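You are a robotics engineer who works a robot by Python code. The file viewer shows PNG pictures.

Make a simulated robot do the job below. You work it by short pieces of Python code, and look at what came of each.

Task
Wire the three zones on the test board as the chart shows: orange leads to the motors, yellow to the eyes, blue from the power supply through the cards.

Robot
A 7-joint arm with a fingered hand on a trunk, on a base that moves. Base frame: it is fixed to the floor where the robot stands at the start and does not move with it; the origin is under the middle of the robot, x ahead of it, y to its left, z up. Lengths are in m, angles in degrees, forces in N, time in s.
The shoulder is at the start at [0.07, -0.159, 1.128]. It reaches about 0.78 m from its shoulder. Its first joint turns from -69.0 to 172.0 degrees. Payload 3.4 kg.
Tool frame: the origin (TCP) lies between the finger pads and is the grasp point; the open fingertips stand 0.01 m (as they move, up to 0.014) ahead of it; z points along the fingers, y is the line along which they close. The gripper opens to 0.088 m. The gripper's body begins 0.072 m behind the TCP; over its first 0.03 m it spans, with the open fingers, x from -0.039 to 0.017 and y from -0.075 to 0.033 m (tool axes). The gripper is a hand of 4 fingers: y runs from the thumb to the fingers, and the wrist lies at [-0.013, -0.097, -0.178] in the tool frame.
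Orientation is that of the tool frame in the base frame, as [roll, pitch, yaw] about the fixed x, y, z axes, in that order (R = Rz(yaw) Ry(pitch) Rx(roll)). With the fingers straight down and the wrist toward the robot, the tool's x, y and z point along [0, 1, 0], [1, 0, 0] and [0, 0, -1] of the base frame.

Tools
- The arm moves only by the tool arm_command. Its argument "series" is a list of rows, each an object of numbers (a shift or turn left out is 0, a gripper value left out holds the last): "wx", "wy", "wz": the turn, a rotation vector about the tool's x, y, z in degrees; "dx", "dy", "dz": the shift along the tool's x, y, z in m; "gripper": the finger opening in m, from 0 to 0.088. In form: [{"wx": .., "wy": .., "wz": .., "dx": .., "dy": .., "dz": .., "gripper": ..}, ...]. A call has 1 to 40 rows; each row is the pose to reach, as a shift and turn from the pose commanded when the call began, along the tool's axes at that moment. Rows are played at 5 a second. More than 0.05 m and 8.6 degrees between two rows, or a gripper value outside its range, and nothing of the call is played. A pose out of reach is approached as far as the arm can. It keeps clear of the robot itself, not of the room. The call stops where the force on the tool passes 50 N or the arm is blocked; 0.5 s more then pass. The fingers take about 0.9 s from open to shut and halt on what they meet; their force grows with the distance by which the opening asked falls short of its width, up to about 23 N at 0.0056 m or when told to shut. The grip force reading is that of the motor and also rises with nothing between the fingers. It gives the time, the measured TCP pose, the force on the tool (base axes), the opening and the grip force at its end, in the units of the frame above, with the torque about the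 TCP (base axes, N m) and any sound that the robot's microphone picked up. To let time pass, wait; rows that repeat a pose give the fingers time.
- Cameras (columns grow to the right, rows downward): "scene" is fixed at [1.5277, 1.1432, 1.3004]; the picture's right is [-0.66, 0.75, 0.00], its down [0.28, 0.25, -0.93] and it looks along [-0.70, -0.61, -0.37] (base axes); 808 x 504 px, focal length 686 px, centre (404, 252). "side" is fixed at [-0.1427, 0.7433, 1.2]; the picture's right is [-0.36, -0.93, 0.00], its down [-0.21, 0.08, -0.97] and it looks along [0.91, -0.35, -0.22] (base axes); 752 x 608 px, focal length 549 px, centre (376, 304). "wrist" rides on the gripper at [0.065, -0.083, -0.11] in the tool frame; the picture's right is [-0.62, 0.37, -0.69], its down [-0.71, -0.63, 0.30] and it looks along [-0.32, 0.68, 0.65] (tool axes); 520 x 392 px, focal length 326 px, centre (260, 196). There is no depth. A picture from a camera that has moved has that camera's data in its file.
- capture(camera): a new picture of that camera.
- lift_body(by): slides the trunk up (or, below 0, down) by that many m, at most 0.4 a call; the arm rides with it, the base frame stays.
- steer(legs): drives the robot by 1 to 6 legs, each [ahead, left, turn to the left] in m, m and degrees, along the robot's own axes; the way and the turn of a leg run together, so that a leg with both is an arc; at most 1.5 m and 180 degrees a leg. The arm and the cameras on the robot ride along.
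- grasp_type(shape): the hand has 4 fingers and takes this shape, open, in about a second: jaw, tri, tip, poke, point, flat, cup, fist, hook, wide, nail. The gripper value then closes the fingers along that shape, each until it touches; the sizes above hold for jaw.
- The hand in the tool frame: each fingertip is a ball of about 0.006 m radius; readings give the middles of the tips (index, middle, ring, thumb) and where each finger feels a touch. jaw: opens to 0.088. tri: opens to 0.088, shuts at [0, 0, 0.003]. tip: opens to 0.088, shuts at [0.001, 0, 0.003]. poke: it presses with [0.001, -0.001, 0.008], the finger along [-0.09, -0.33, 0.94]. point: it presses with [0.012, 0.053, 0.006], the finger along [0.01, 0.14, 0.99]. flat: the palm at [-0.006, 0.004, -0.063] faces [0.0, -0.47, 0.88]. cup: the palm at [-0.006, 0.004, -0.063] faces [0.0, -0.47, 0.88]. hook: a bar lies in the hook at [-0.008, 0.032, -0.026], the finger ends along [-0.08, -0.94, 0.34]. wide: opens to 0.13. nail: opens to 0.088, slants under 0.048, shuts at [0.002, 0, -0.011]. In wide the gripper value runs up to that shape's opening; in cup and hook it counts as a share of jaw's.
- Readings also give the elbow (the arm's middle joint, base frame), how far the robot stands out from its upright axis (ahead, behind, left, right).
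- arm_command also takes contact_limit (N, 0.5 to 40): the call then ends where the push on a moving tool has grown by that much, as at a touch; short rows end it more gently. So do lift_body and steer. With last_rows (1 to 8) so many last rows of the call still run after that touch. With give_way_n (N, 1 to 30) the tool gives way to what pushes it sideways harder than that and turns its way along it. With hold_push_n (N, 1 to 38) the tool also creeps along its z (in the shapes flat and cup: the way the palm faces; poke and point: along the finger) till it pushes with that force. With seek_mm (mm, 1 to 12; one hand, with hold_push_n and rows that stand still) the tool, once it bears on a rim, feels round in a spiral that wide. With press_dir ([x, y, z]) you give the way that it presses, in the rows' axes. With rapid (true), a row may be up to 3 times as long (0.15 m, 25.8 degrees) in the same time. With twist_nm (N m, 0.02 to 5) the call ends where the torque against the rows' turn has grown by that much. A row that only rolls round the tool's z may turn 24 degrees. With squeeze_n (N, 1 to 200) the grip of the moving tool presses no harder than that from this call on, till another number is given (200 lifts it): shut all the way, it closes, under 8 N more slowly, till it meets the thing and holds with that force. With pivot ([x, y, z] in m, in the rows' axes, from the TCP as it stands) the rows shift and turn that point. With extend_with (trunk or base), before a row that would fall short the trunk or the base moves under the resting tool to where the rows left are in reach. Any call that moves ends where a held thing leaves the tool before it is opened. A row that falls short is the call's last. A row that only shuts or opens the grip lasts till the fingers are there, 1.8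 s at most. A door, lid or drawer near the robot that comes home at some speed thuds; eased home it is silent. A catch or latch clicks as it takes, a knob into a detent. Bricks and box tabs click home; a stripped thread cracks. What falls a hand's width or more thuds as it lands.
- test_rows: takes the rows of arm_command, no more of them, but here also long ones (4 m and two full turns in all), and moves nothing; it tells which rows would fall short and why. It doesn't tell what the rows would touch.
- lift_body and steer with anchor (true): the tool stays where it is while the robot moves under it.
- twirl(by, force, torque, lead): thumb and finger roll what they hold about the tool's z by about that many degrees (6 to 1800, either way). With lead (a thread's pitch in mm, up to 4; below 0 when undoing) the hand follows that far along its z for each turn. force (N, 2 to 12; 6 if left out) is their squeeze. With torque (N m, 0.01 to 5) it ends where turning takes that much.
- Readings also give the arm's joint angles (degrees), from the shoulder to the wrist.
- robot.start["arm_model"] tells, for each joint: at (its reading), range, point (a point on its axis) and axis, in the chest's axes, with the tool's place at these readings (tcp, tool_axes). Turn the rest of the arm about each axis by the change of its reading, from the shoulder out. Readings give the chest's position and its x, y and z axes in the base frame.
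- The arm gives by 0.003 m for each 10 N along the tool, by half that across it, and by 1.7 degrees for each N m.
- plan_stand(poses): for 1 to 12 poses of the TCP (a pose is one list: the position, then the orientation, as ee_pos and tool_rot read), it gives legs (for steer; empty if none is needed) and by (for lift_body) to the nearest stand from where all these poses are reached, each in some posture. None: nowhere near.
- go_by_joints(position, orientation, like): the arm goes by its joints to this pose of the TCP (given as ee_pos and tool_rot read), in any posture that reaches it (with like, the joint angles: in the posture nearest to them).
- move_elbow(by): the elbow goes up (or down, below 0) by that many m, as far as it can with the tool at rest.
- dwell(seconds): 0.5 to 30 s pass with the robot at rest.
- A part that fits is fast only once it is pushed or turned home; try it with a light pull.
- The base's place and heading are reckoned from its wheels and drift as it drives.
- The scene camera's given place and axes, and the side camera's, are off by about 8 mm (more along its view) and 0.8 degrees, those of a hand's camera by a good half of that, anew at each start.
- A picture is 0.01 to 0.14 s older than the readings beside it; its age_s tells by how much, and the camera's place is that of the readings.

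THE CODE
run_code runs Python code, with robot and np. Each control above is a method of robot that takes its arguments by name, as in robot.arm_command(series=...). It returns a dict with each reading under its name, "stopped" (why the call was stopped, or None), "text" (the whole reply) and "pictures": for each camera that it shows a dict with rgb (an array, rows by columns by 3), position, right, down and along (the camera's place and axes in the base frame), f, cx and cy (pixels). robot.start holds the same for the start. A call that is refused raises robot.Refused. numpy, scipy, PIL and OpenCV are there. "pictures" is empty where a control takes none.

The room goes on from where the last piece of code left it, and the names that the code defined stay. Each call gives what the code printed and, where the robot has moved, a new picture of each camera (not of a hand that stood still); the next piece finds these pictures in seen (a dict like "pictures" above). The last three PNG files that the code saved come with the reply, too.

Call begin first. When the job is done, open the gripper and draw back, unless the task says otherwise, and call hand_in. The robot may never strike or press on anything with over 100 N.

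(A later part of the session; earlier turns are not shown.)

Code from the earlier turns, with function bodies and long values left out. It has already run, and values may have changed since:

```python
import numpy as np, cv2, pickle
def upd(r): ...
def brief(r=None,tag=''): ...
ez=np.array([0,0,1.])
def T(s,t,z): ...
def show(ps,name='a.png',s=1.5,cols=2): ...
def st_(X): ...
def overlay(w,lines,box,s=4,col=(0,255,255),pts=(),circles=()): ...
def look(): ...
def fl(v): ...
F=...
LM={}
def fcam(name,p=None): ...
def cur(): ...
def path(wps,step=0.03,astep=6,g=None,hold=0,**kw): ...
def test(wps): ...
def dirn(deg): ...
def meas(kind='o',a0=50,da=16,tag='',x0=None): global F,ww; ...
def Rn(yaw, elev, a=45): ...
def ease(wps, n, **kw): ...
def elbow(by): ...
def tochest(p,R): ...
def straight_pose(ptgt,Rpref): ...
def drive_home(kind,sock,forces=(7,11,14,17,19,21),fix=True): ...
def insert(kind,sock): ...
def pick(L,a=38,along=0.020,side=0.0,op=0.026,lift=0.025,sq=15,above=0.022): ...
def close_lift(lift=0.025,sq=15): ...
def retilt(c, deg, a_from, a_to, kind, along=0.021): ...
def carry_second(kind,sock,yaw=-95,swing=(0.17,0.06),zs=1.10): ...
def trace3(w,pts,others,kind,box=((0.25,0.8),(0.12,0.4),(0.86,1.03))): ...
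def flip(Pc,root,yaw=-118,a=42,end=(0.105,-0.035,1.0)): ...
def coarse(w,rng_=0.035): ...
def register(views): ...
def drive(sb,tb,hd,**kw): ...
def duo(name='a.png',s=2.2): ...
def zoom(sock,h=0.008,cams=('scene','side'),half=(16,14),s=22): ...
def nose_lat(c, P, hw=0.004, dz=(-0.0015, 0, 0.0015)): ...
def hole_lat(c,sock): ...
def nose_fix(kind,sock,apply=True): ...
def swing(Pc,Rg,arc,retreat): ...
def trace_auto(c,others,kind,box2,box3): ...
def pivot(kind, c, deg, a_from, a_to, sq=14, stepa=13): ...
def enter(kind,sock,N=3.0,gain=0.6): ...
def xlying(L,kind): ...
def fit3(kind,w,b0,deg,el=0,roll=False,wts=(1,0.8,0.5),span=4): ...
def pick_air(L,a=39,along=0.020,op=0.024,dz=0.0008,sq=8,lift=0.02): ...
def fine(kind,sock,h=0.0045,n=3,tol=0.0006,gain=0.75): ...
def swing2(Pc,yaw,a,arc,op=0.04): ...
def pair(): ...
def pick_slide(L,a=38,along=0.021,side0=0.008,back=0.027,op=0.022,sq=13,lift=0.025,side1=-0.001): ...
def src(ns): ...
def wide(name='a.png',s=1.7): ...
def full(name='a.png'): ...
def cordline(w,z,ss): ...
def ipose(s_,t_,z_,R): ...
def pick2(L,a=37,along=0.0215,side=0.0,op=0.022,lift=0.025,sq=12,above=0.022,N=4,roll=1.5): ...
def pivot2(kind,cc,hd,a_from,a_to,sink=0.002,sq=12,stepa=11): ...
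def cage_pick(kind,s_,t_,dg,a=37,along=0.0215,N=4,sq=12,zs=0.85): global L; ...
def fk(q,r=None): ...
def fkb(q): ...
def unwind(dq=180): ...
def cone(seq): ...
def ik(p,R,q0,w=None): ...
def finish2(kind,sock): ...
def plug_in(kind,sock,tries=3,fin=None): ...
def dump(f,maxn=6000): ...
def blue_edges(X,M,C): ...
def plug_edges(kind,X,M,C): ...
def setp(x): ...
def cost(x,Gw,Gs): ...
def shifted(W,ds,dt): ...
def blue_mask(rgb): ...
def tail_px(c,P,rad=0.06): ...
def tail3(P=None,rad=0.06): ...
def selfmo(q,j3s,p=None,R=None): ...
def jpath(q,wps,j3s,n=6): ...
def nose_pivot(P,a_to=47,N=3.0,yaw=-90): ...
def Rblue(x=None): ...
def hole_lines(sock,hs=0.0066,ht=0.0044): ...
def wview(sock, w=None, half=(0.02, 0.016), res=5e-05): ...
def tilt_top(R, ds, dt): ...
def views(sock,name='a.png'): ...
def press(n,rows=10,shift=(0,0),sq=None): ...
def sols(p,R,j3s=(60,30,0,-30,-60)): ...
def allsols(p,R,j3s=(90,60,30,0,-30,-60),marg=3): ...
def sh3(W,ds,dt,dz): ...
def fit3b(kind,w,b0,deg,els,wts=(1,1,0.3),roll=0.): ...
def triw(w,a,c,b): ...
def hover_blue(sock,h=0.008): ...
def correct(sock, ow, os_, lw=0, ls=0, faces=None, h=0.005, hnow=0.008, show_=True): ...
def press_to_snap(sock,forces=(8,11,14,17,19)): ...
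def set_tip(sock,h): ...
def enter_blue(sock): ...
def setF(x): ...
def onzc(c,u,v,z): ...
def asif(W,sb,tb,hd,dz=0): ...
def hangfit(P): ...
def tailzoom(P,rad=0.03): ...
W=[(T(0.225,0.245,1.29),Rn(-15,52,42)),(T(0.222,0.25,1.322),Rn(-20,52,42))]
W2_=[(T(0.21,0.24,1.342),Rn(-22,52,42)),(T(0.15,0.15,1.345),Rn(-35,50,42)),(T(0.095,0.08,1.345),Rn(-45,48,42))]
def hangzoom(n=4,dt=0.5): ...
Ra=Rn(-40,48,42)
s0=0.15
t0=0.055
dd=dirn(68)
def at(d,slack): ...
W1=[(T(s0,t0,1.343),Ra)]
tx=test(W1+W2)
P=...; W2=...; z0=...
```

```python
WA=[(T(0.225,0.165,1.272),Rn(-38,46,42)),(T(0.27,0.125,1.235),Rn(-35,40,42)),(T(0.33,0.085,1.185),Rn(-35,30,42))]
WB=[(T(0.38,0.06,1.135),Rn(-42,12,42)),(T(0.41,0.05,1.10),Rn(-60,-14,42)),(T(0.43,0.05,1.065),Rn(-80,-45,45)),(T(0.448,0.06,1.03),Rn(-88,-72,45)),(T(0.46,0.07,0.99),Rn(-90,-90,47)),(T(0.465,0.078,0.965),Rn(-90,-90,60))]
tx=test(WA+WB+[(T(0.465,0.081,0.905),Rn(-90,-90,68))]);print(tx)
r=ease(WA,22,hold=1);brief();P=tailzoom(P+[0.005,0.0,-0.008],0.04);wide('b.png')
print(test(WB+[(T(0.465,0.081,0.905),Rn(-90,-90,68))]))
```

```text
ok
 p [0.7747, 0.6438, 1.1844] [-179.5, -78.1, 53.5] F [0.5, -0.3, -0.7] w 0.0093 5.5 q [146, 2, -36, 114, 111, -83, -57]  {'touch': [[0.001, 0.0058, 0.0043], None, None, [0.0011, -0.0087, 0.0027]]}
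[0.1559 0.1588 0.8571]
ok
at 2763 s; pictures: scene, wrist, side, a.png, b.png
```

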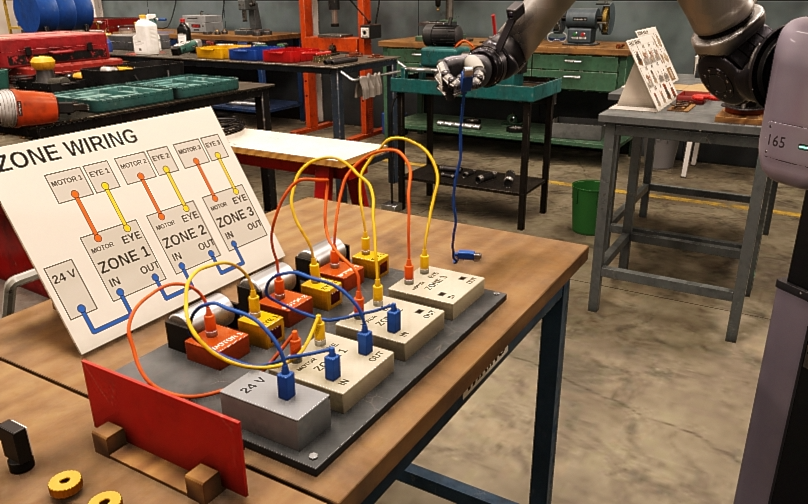

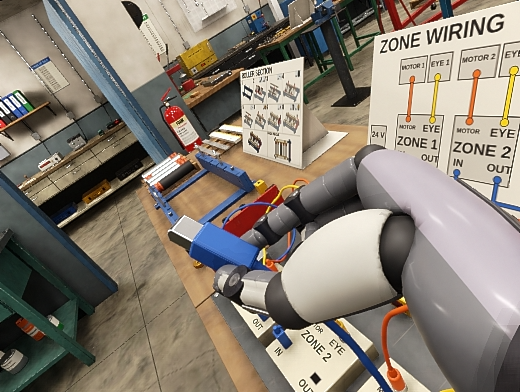

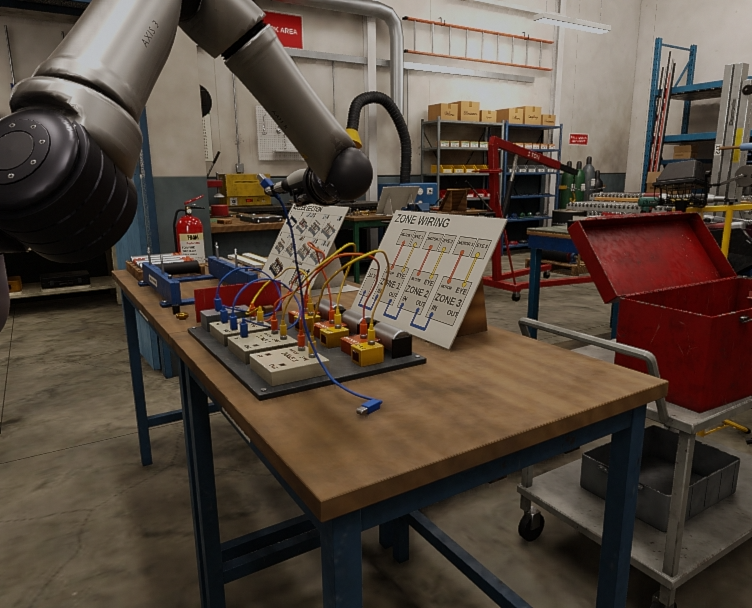

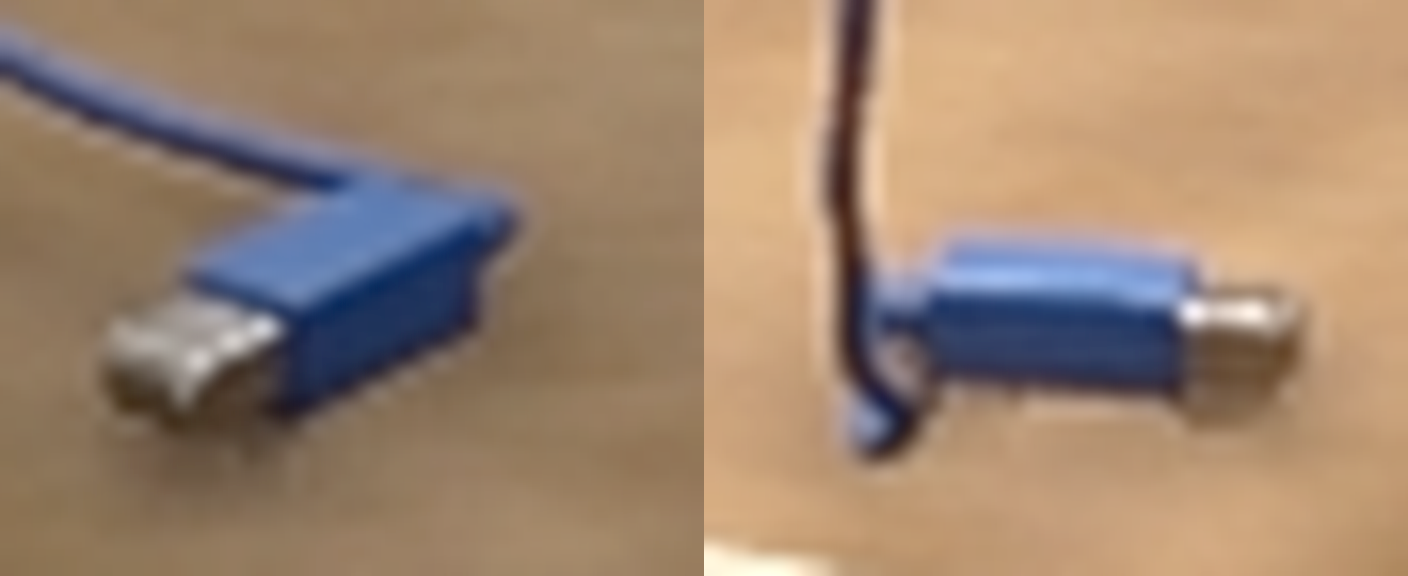

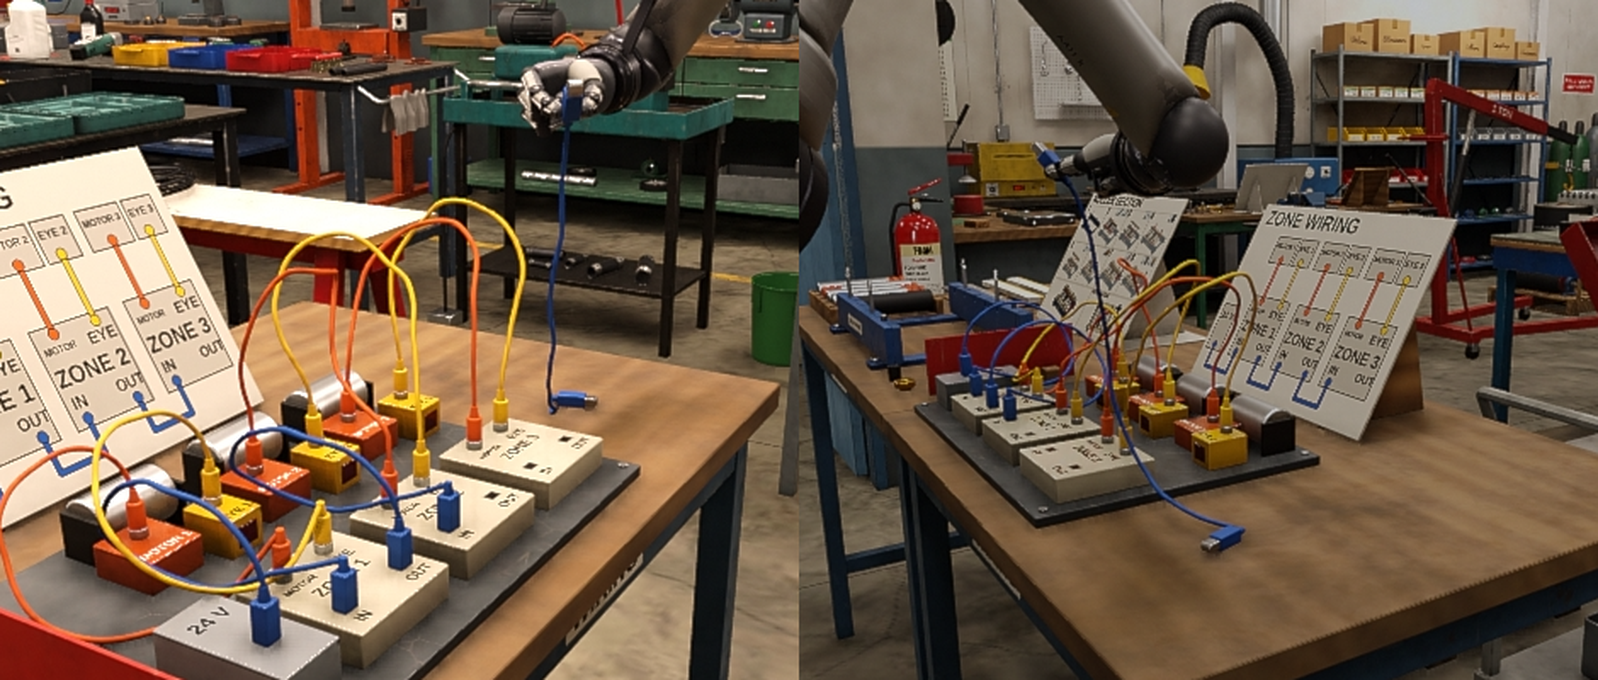

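```python
import inspect
print(cur())
print(st_(cur()[0]) if isinstance(cur(),tuple) else None)
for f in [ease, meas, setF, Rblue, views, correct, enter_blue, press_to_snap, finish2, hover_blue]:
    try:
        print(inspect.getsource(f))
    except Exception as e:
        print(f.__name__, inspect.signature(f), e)
print(len(WB))
```

```text
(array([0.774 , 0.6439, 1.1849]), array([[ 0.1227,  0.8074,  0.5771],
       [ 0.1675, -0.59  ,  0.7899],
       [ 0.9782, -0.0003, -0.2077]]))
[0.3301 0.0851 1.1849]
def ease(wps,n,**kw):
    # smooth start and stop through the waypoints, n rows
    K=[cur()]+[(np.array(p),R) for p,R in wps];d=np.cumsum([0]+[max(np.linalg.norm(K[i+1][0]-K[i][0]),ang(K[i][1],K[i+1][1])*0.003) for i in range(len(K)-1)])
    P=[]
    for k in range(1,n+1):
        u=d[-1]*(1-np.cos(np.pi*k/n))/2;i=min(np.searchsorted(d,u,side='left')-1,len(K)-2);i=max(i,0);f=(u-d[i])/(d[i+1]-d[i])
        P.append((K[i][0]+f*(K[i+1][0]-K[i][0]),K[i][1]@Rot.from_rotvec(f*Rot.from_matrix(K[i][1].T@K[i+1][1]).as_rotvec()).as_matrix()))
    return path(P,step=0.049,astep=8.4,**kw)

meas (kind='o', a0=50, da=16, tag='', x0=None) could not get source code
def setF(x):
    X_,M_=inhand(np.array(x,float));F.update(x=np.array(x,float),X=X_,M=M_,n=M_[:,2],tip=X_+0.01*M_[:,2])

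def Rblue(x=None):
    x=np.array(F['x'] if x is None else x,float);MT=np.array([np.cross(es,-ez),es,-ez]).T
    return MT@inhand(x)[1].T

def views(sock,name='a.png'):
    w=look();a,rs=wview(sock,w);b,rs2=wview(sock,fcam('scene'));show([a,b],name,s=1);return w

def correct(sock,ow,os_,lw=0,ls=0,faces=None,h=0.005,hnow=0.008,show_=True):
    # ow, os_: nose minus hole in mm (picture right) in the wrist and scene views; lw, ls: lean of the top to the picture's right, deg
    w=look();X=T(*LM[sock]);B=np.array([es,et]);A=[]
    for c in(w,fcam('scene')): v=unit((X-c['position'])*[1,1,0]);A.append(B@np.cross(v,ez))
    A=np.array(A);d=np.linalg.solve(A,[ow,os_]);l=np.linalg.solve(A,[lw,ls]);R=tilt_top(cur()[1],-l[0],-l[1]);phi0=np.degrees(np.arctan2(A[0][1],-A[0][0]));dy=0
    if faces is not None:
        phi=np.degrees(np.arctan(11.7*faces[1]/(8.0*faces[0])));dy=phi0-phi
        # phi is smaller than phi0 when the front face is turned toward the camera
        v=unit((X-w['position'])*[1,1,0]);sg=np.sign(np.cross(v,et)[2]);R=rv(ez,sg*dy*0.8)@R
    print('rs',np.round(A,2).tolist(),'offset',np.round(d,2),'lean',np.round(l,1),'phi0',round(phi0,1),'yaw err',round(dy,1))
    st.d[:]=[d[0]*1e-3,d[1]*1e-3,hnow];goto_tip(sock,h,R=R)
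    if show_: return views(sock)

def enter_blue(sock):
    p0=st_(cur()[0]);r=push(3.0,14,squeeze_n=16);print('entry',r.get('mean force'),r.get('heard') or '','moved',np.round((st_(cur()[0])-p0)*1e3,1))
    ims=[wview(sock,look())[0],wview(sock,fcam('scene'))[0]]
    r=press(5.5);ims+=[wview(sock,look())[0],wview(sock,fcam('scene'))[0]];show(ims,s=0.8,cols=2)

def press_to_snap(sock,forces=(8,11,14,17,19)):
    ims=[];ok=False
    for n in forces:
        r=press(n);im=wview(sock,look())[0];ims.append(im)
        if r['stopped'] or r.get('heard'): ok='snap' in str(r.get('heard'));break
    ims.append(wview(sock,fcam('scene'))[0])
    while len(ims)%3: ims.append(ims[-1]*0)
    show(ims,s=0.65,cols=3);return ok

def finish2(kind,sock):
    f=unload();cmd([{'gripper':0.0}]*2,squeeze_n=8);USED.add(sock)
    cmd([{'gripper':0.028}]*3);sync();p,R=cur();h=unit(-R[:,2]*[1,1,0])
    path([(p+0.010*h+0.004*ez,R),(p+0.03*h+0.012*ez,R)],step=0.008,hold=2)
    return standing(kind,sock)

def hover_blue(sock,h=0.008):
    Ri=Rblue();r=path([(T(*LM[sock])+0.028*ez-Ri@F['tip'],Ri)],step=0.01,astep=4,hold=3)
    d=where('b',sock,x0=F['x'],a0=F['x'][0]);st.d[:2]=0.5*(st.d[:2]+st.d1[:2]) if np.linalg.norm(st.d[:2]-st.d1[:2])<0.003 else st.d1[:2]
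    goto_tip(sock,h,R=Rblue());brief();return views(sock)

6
at 2763 s; pictures: none, as the robot has not moved
```

```python
r=ease(WB[:3],14,hold=1);brief();print(r['stopped'])
w=look();show([w['rgb'],fcam('scene')['rgb']],'a.png',s=1) if False else None
```

```text
p [0.8578, 0.7086, 1.0662] [-179.8, -0.2, 98.9] F [-0.5, 0.4, -1.0] w 0.0084 5.0 q [143, -11, -13, 95, 70, -35, -83]  {'touch': [[0.0006, 0.0045, 0.0042], None, None, [0.0013, -0.0101, 0.0028]]}
None
at 2768 s; pictures: scene, wrist, side
```

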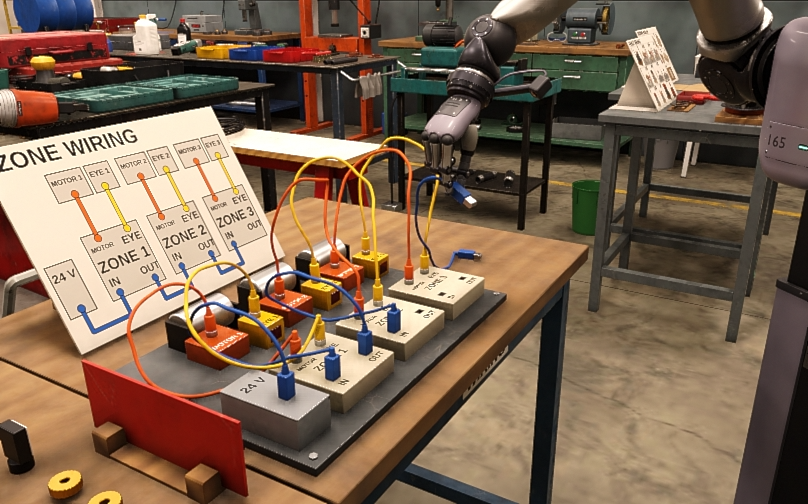

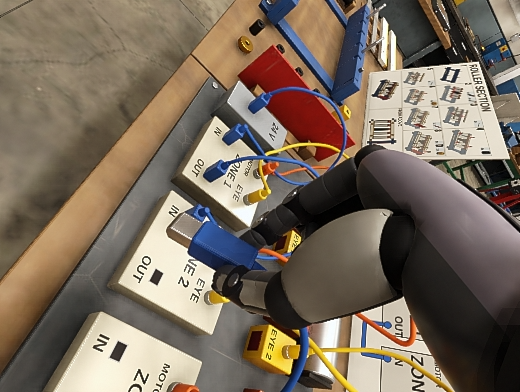

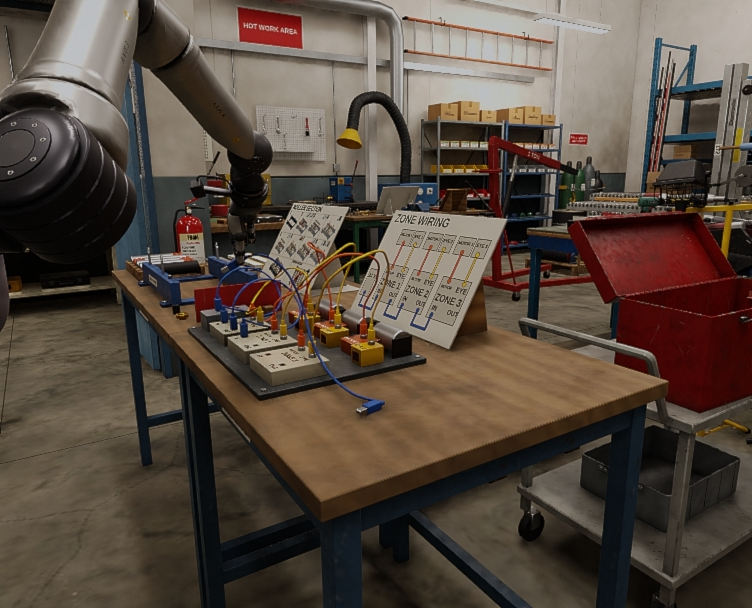

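```python
from PIL import Image
def crop(cam,box,s):
    im=Image.fromarray(seen[cam]['rgb']).crop(box);return np.array(im.resize((im.width*s,im.height*s),Image.BICUBIC))
a=crop('scene',(350,120,520,330),4);b=crop('side',(200,220,410,430),4)
Image.fromarray(np.hstack([a,b])).save('a.png')
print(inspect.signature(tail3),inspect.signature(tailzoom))
```

```text
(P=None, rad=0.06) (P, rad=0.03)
at 2768 s; pictures: a.png
```

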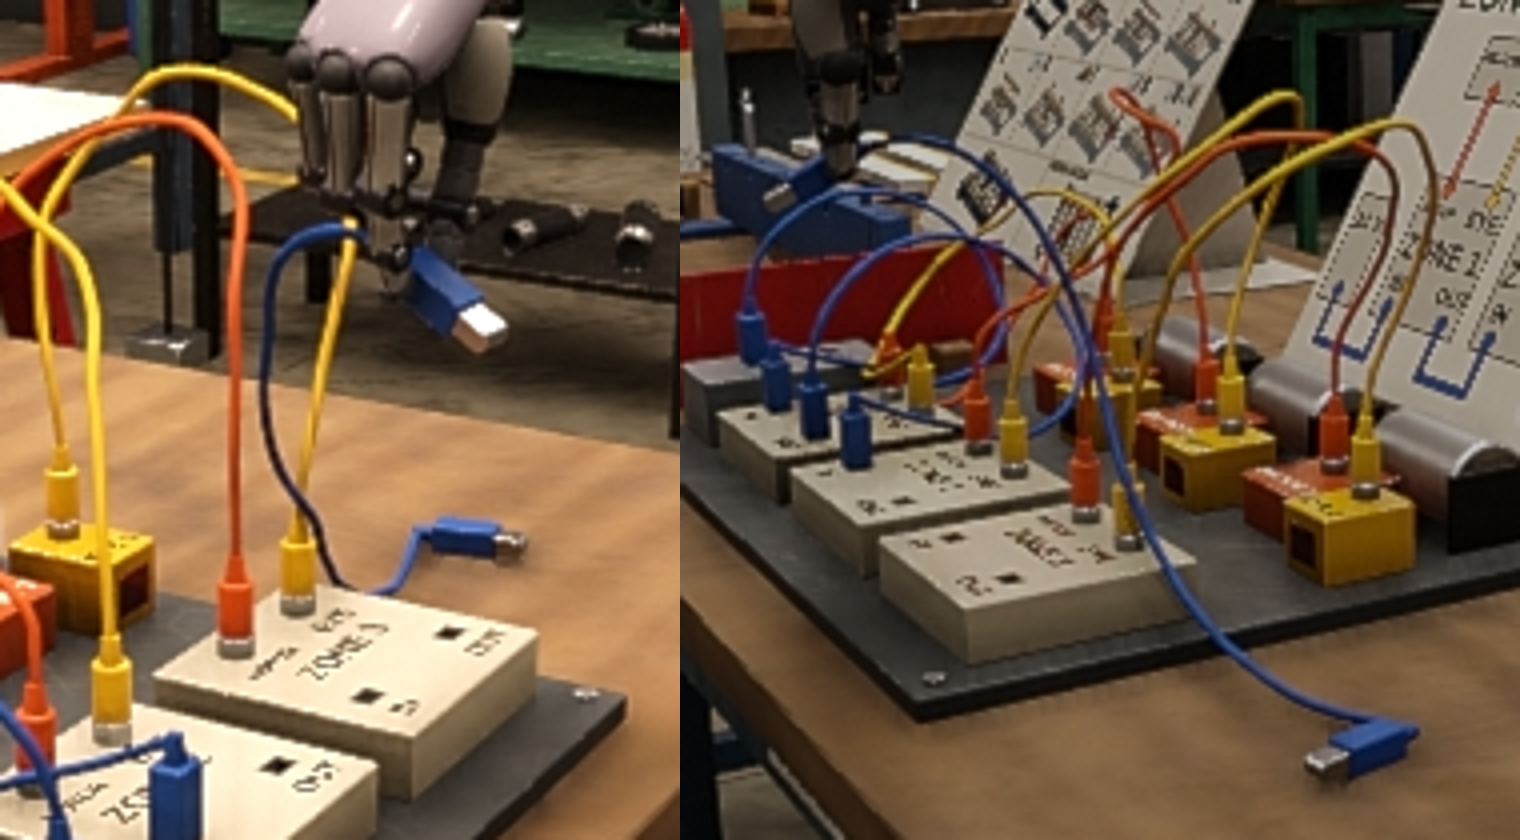

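```python
r=ease(WB[3:5],12,hold=1);brief();print(r['stopped'])
```

```text
p [0.8908, 0.7002, 0.99] [-179.9, 47.0, 109.0] F [0.5, 0.0, -0.8] w 0.0084 5.3 q [127, 10, 23, 102, 36, 40, -105]  {'touch': [[0.0011, 0.0053, 0.004], None, None, [0.0021, -0.0097, 0.0026]]}
None
at 2771 s; pictures: scene, wrist, side
```

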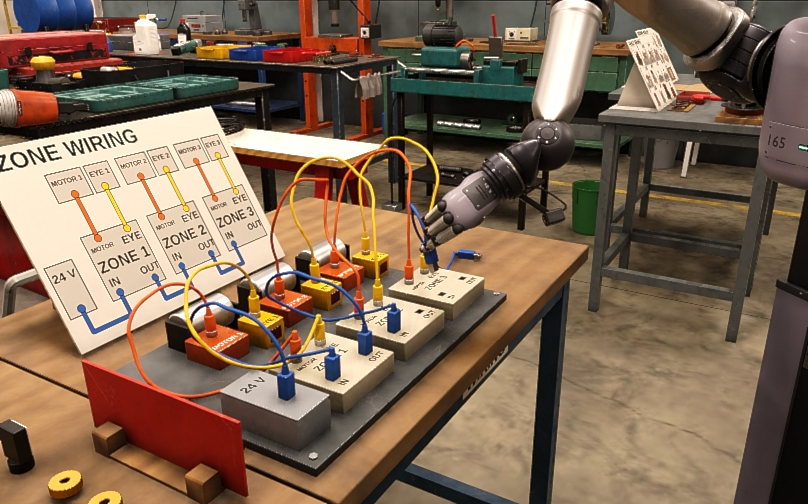

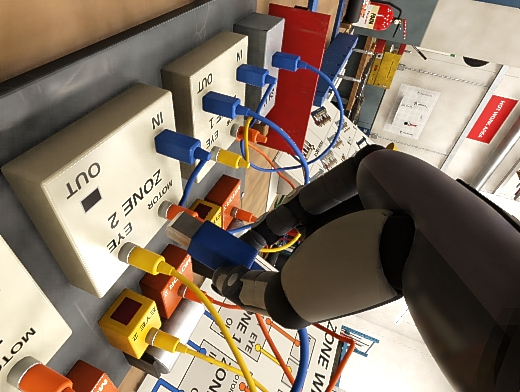

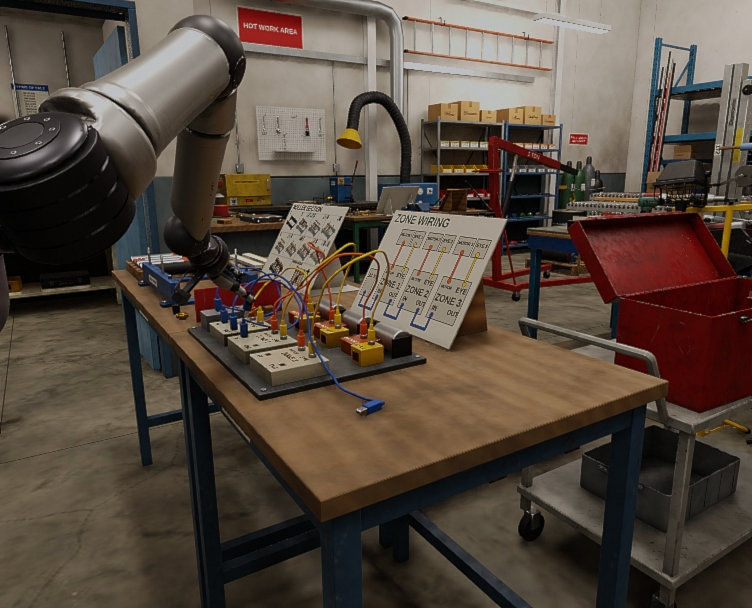

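```python
r=ease(WB[5:],8,hold=2);brief();print(r['stopped'])
print(F['x'])
meas('b',60,x0=[60,1.5,1,23.5,-1.4,-1.8])
print(F['x'])
```

```text
p [0.899, 0.6956, 0.9624] [179.6, 60.0, 108.4] F [-0.4, 0.3, 0.1] w 0.0084 5.5 q [118, 4, 21, 99, 29, 54, -102]  {'mean force': [-0.38, 0.09, -0.56], 'touch': [[0.0012, 0.0048, 0.0044], None, None, [0.0022, -0.0096, 0.0025]]}
None
[59.6333 -1.0427  0.1992 24.4137 -0.7827 -1.7727]
 [69.8  2.9  5.4 25.  -2.2 -1.6] 91 tip [0.4617 0.0744 0.9259] n s,t,z [-0.047 -0.17  -0.984]
[69.7726  2.8882  5.3652 24.953  -2.1922 -1.5762]
at 2773 s; pictures: scene, wrist, side
```

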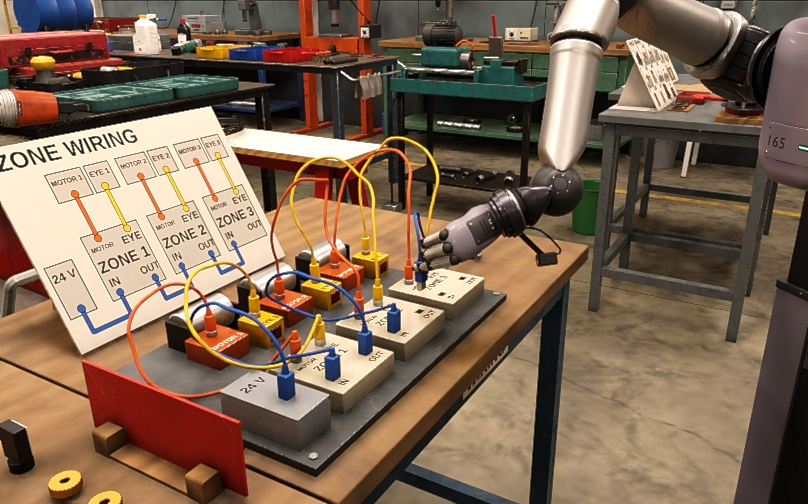

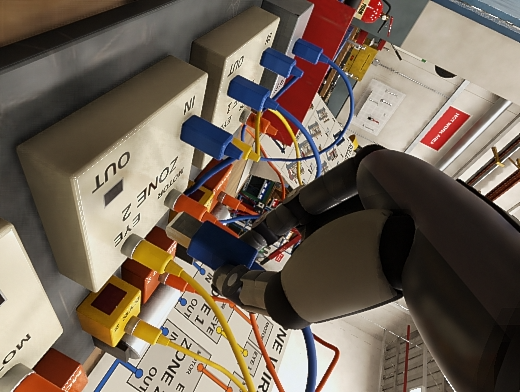

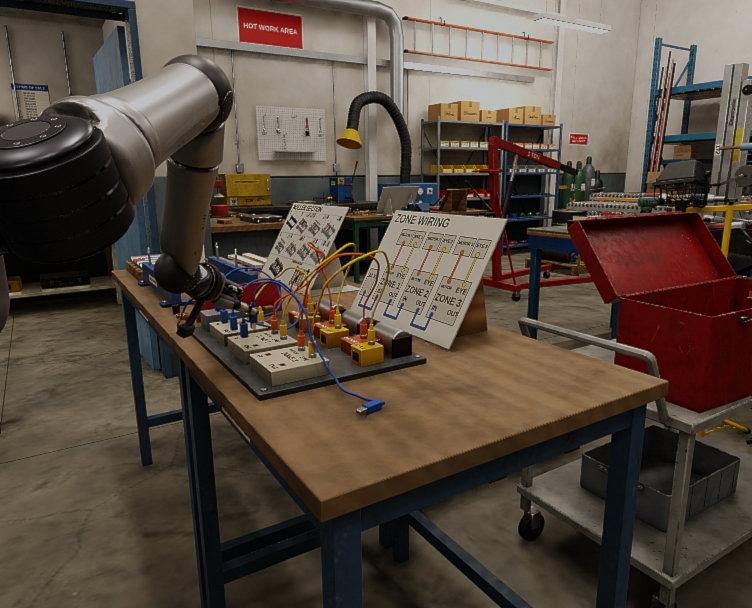

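```python
setF([63,1.5,1,24,-1.4,-1.7]);Ri=Rblue();sock='OUT2'
W=[(T(*LM[sock])+0.025*ez-Ri@F['tip'],Ri),(T(*LM[sock])+0.011*ez-Ri@F['tip'],Ri)]
print(test(W))
r=path(W,step=0.008,astep=3,hold=3);brief();print(r['stopped'])
w=views(sock)
```

```text
ok
 p [0.9013, 0.6948, 0.936] [176.8, 62.8, 107.1] F [-0.1, 0.6, -0.3] w 0.0084 5.3 q [112, 2, 20, 96, 24, 59, -98]  {'mean force': [0.09, -0.04, -0.44], 'touch': [[0.0025, 0.0052, 0.0037], None, None, [0.0017, -0.01, 0.0025]]}
None
at 2775 s; pictures: scene, wrist, side, a.png
```

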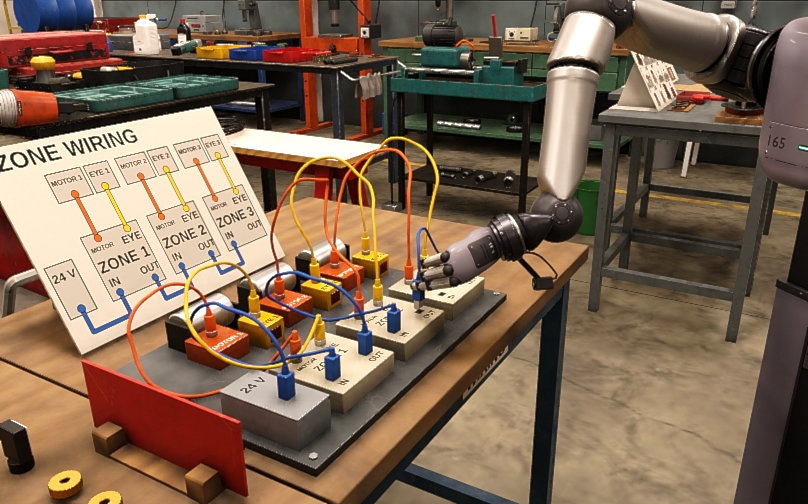

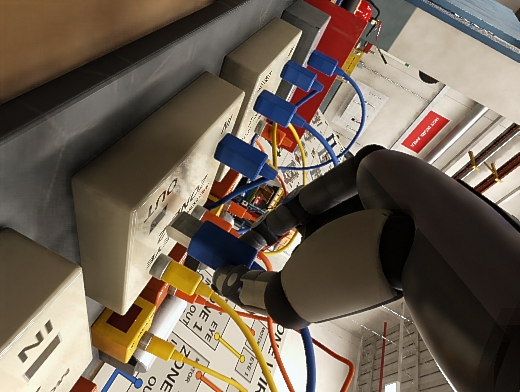

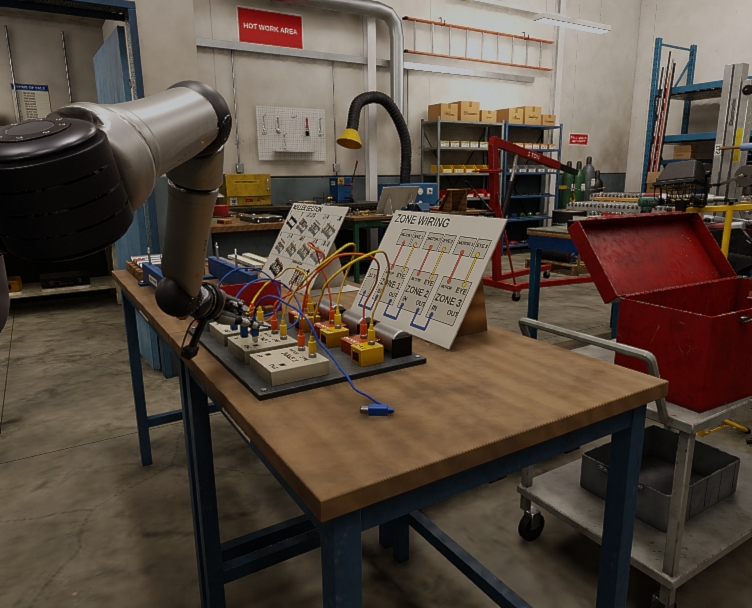

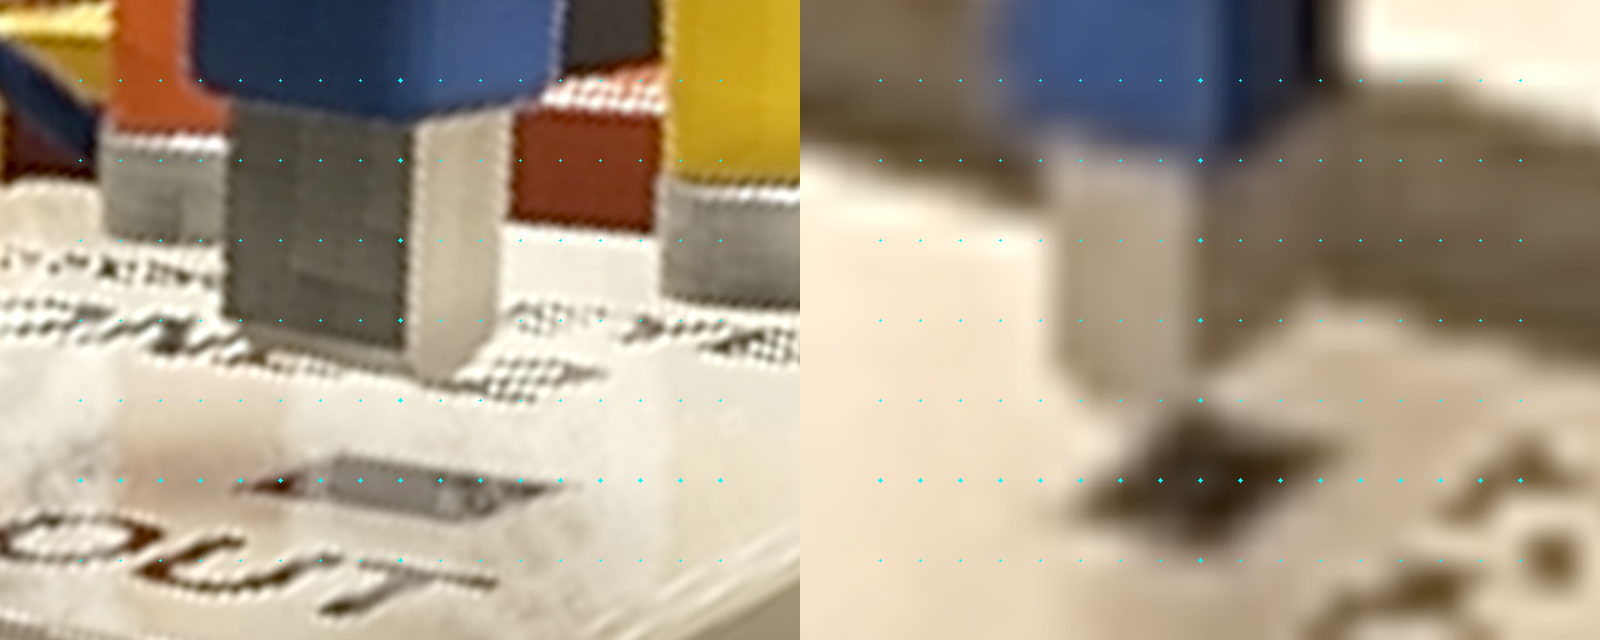

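```python
set_tip(sock,0.007)
w=correct(sock,-2.05,-1.1,1.2,0,faces=(188,90),h=0.004,hnow=0.007)
```

```text
rs [[-0.84, 0.54], [-0.5, -0.87]] offset [ 2.38 -0.09] lean [-1.   0.6] phi0 32.5 yaw err -2.5
at 2775 s; pictures: scene, wrist, side, a.png
```

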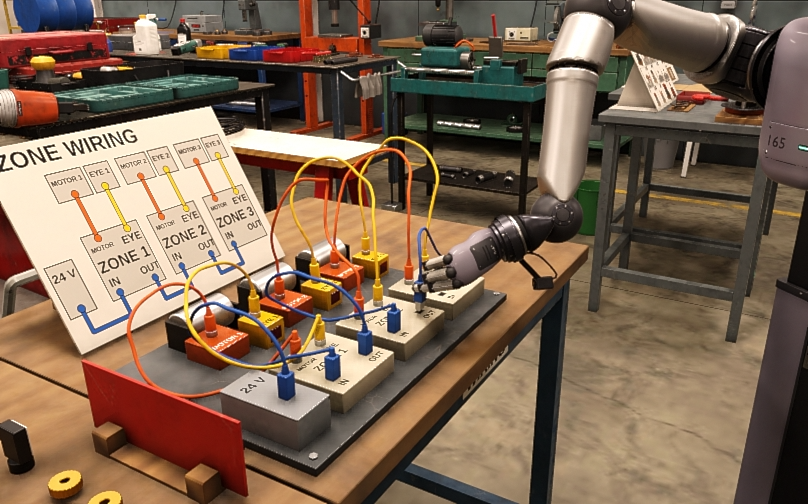

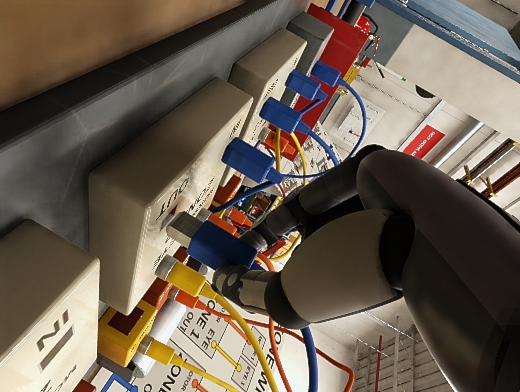

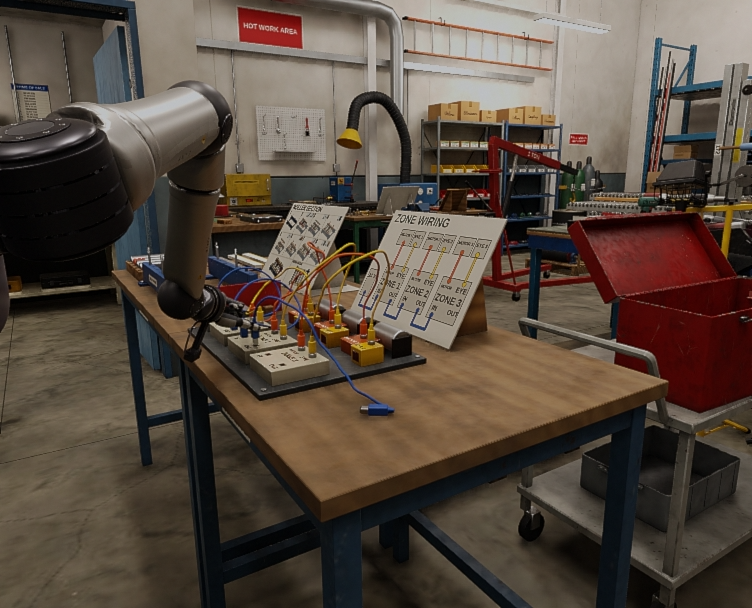

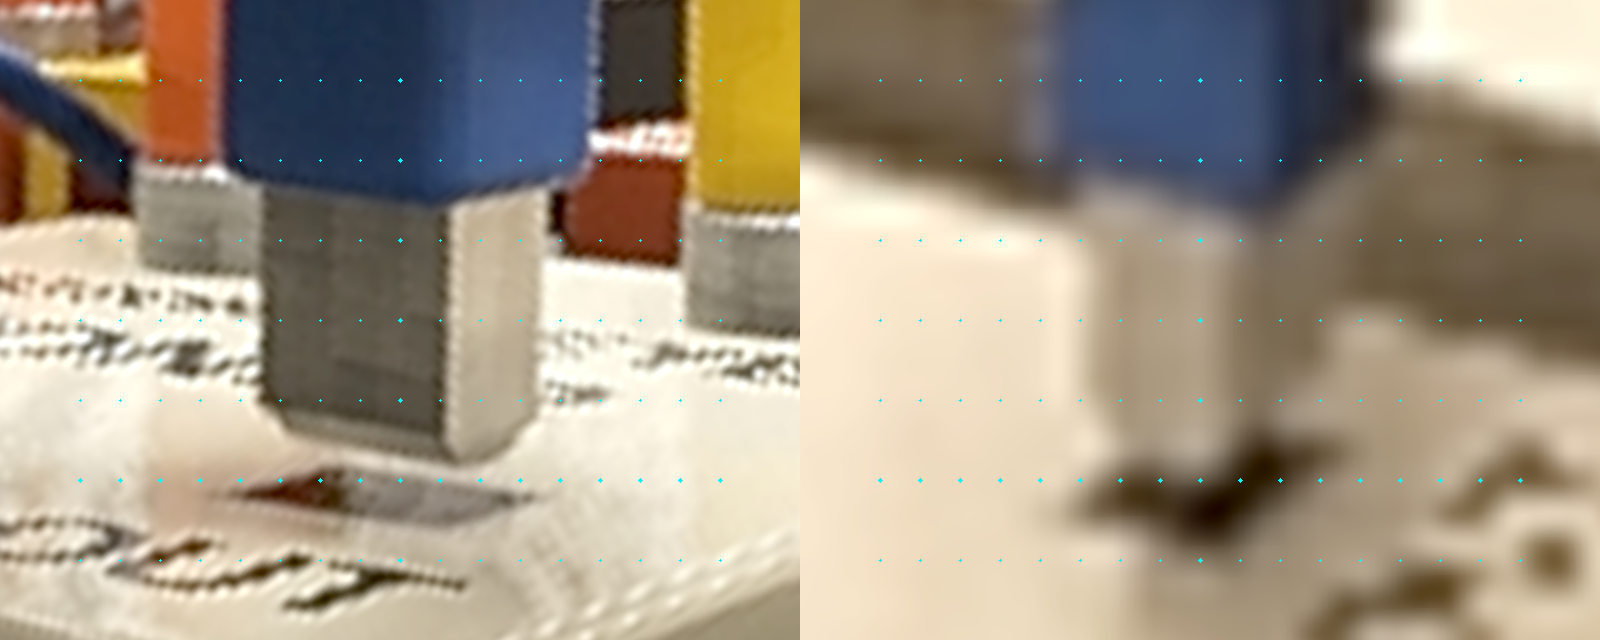

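```python
set_tip(sock,0.003)
w=correct(sock,1.0,0.2,0.5,0,faces=None,h=0.0025,hnow=0.003)
```

```text
rs [[-0.82, 0.57], [-0.5, -0.87]] offset [-0.99  0.33] lean [-0.4  0.2] phi0 34.8 yaw err 0
at 2776 s; pictures: scene, wrist, side, a.png
```

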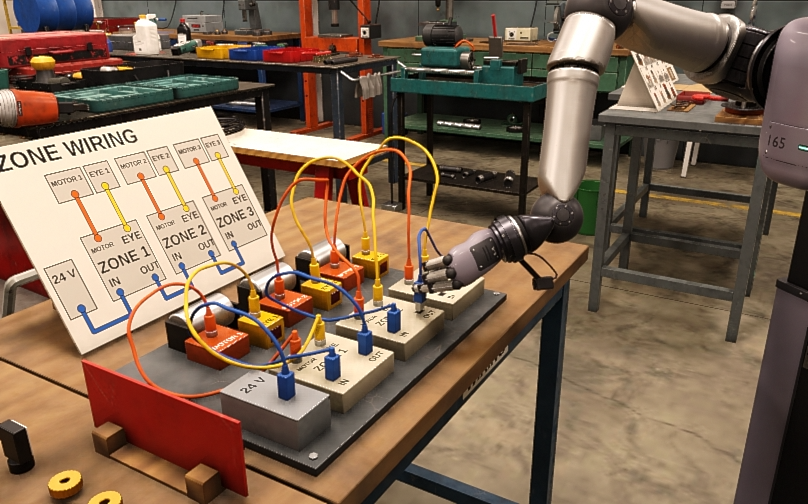

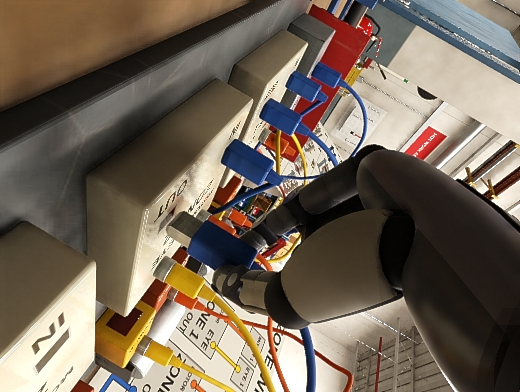

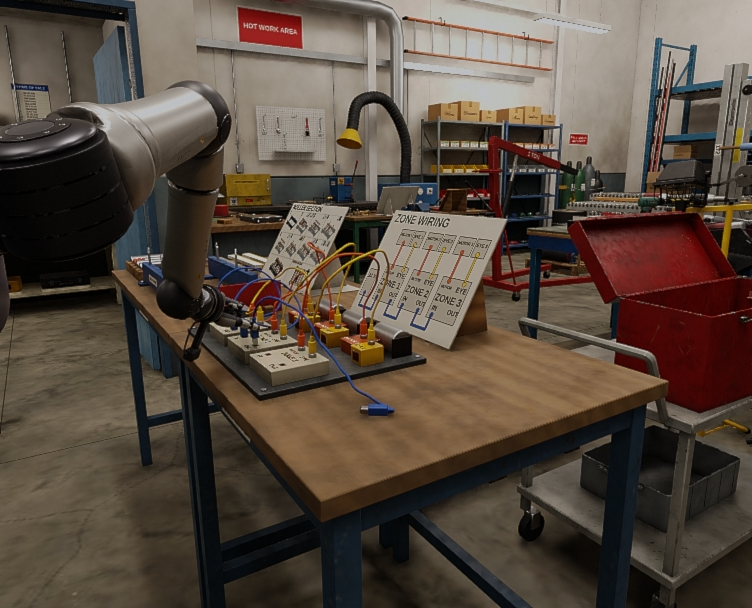

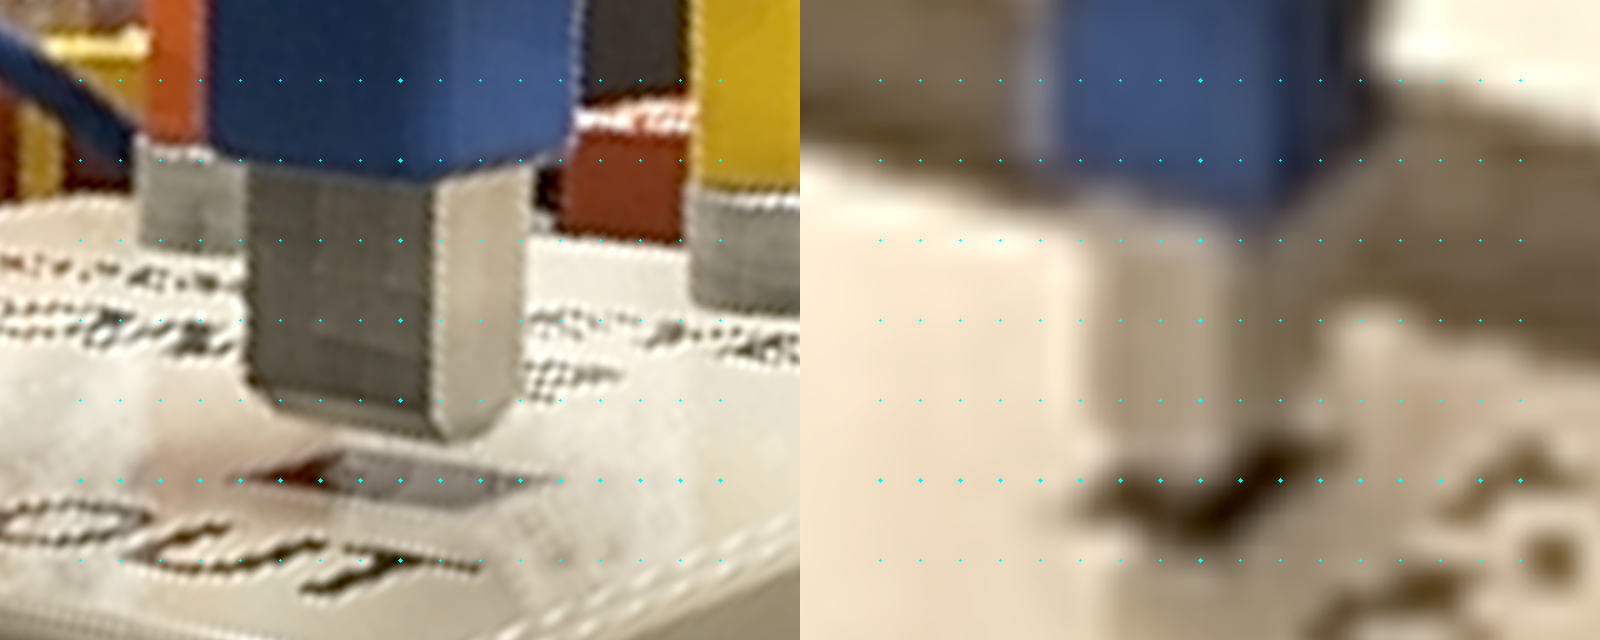

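```python
enter_blue(sock)
```

```text
entry [-0.27, -0.08, 2.08]  moved [ 0.5 -0.7 -4.4]
5.5 N: F [-0.8 -0.   4.8] moved [-0.4 -0.  -0.3]   grip 20.6
at 2782 s; pictures: scene, wrist, side, a.png
```

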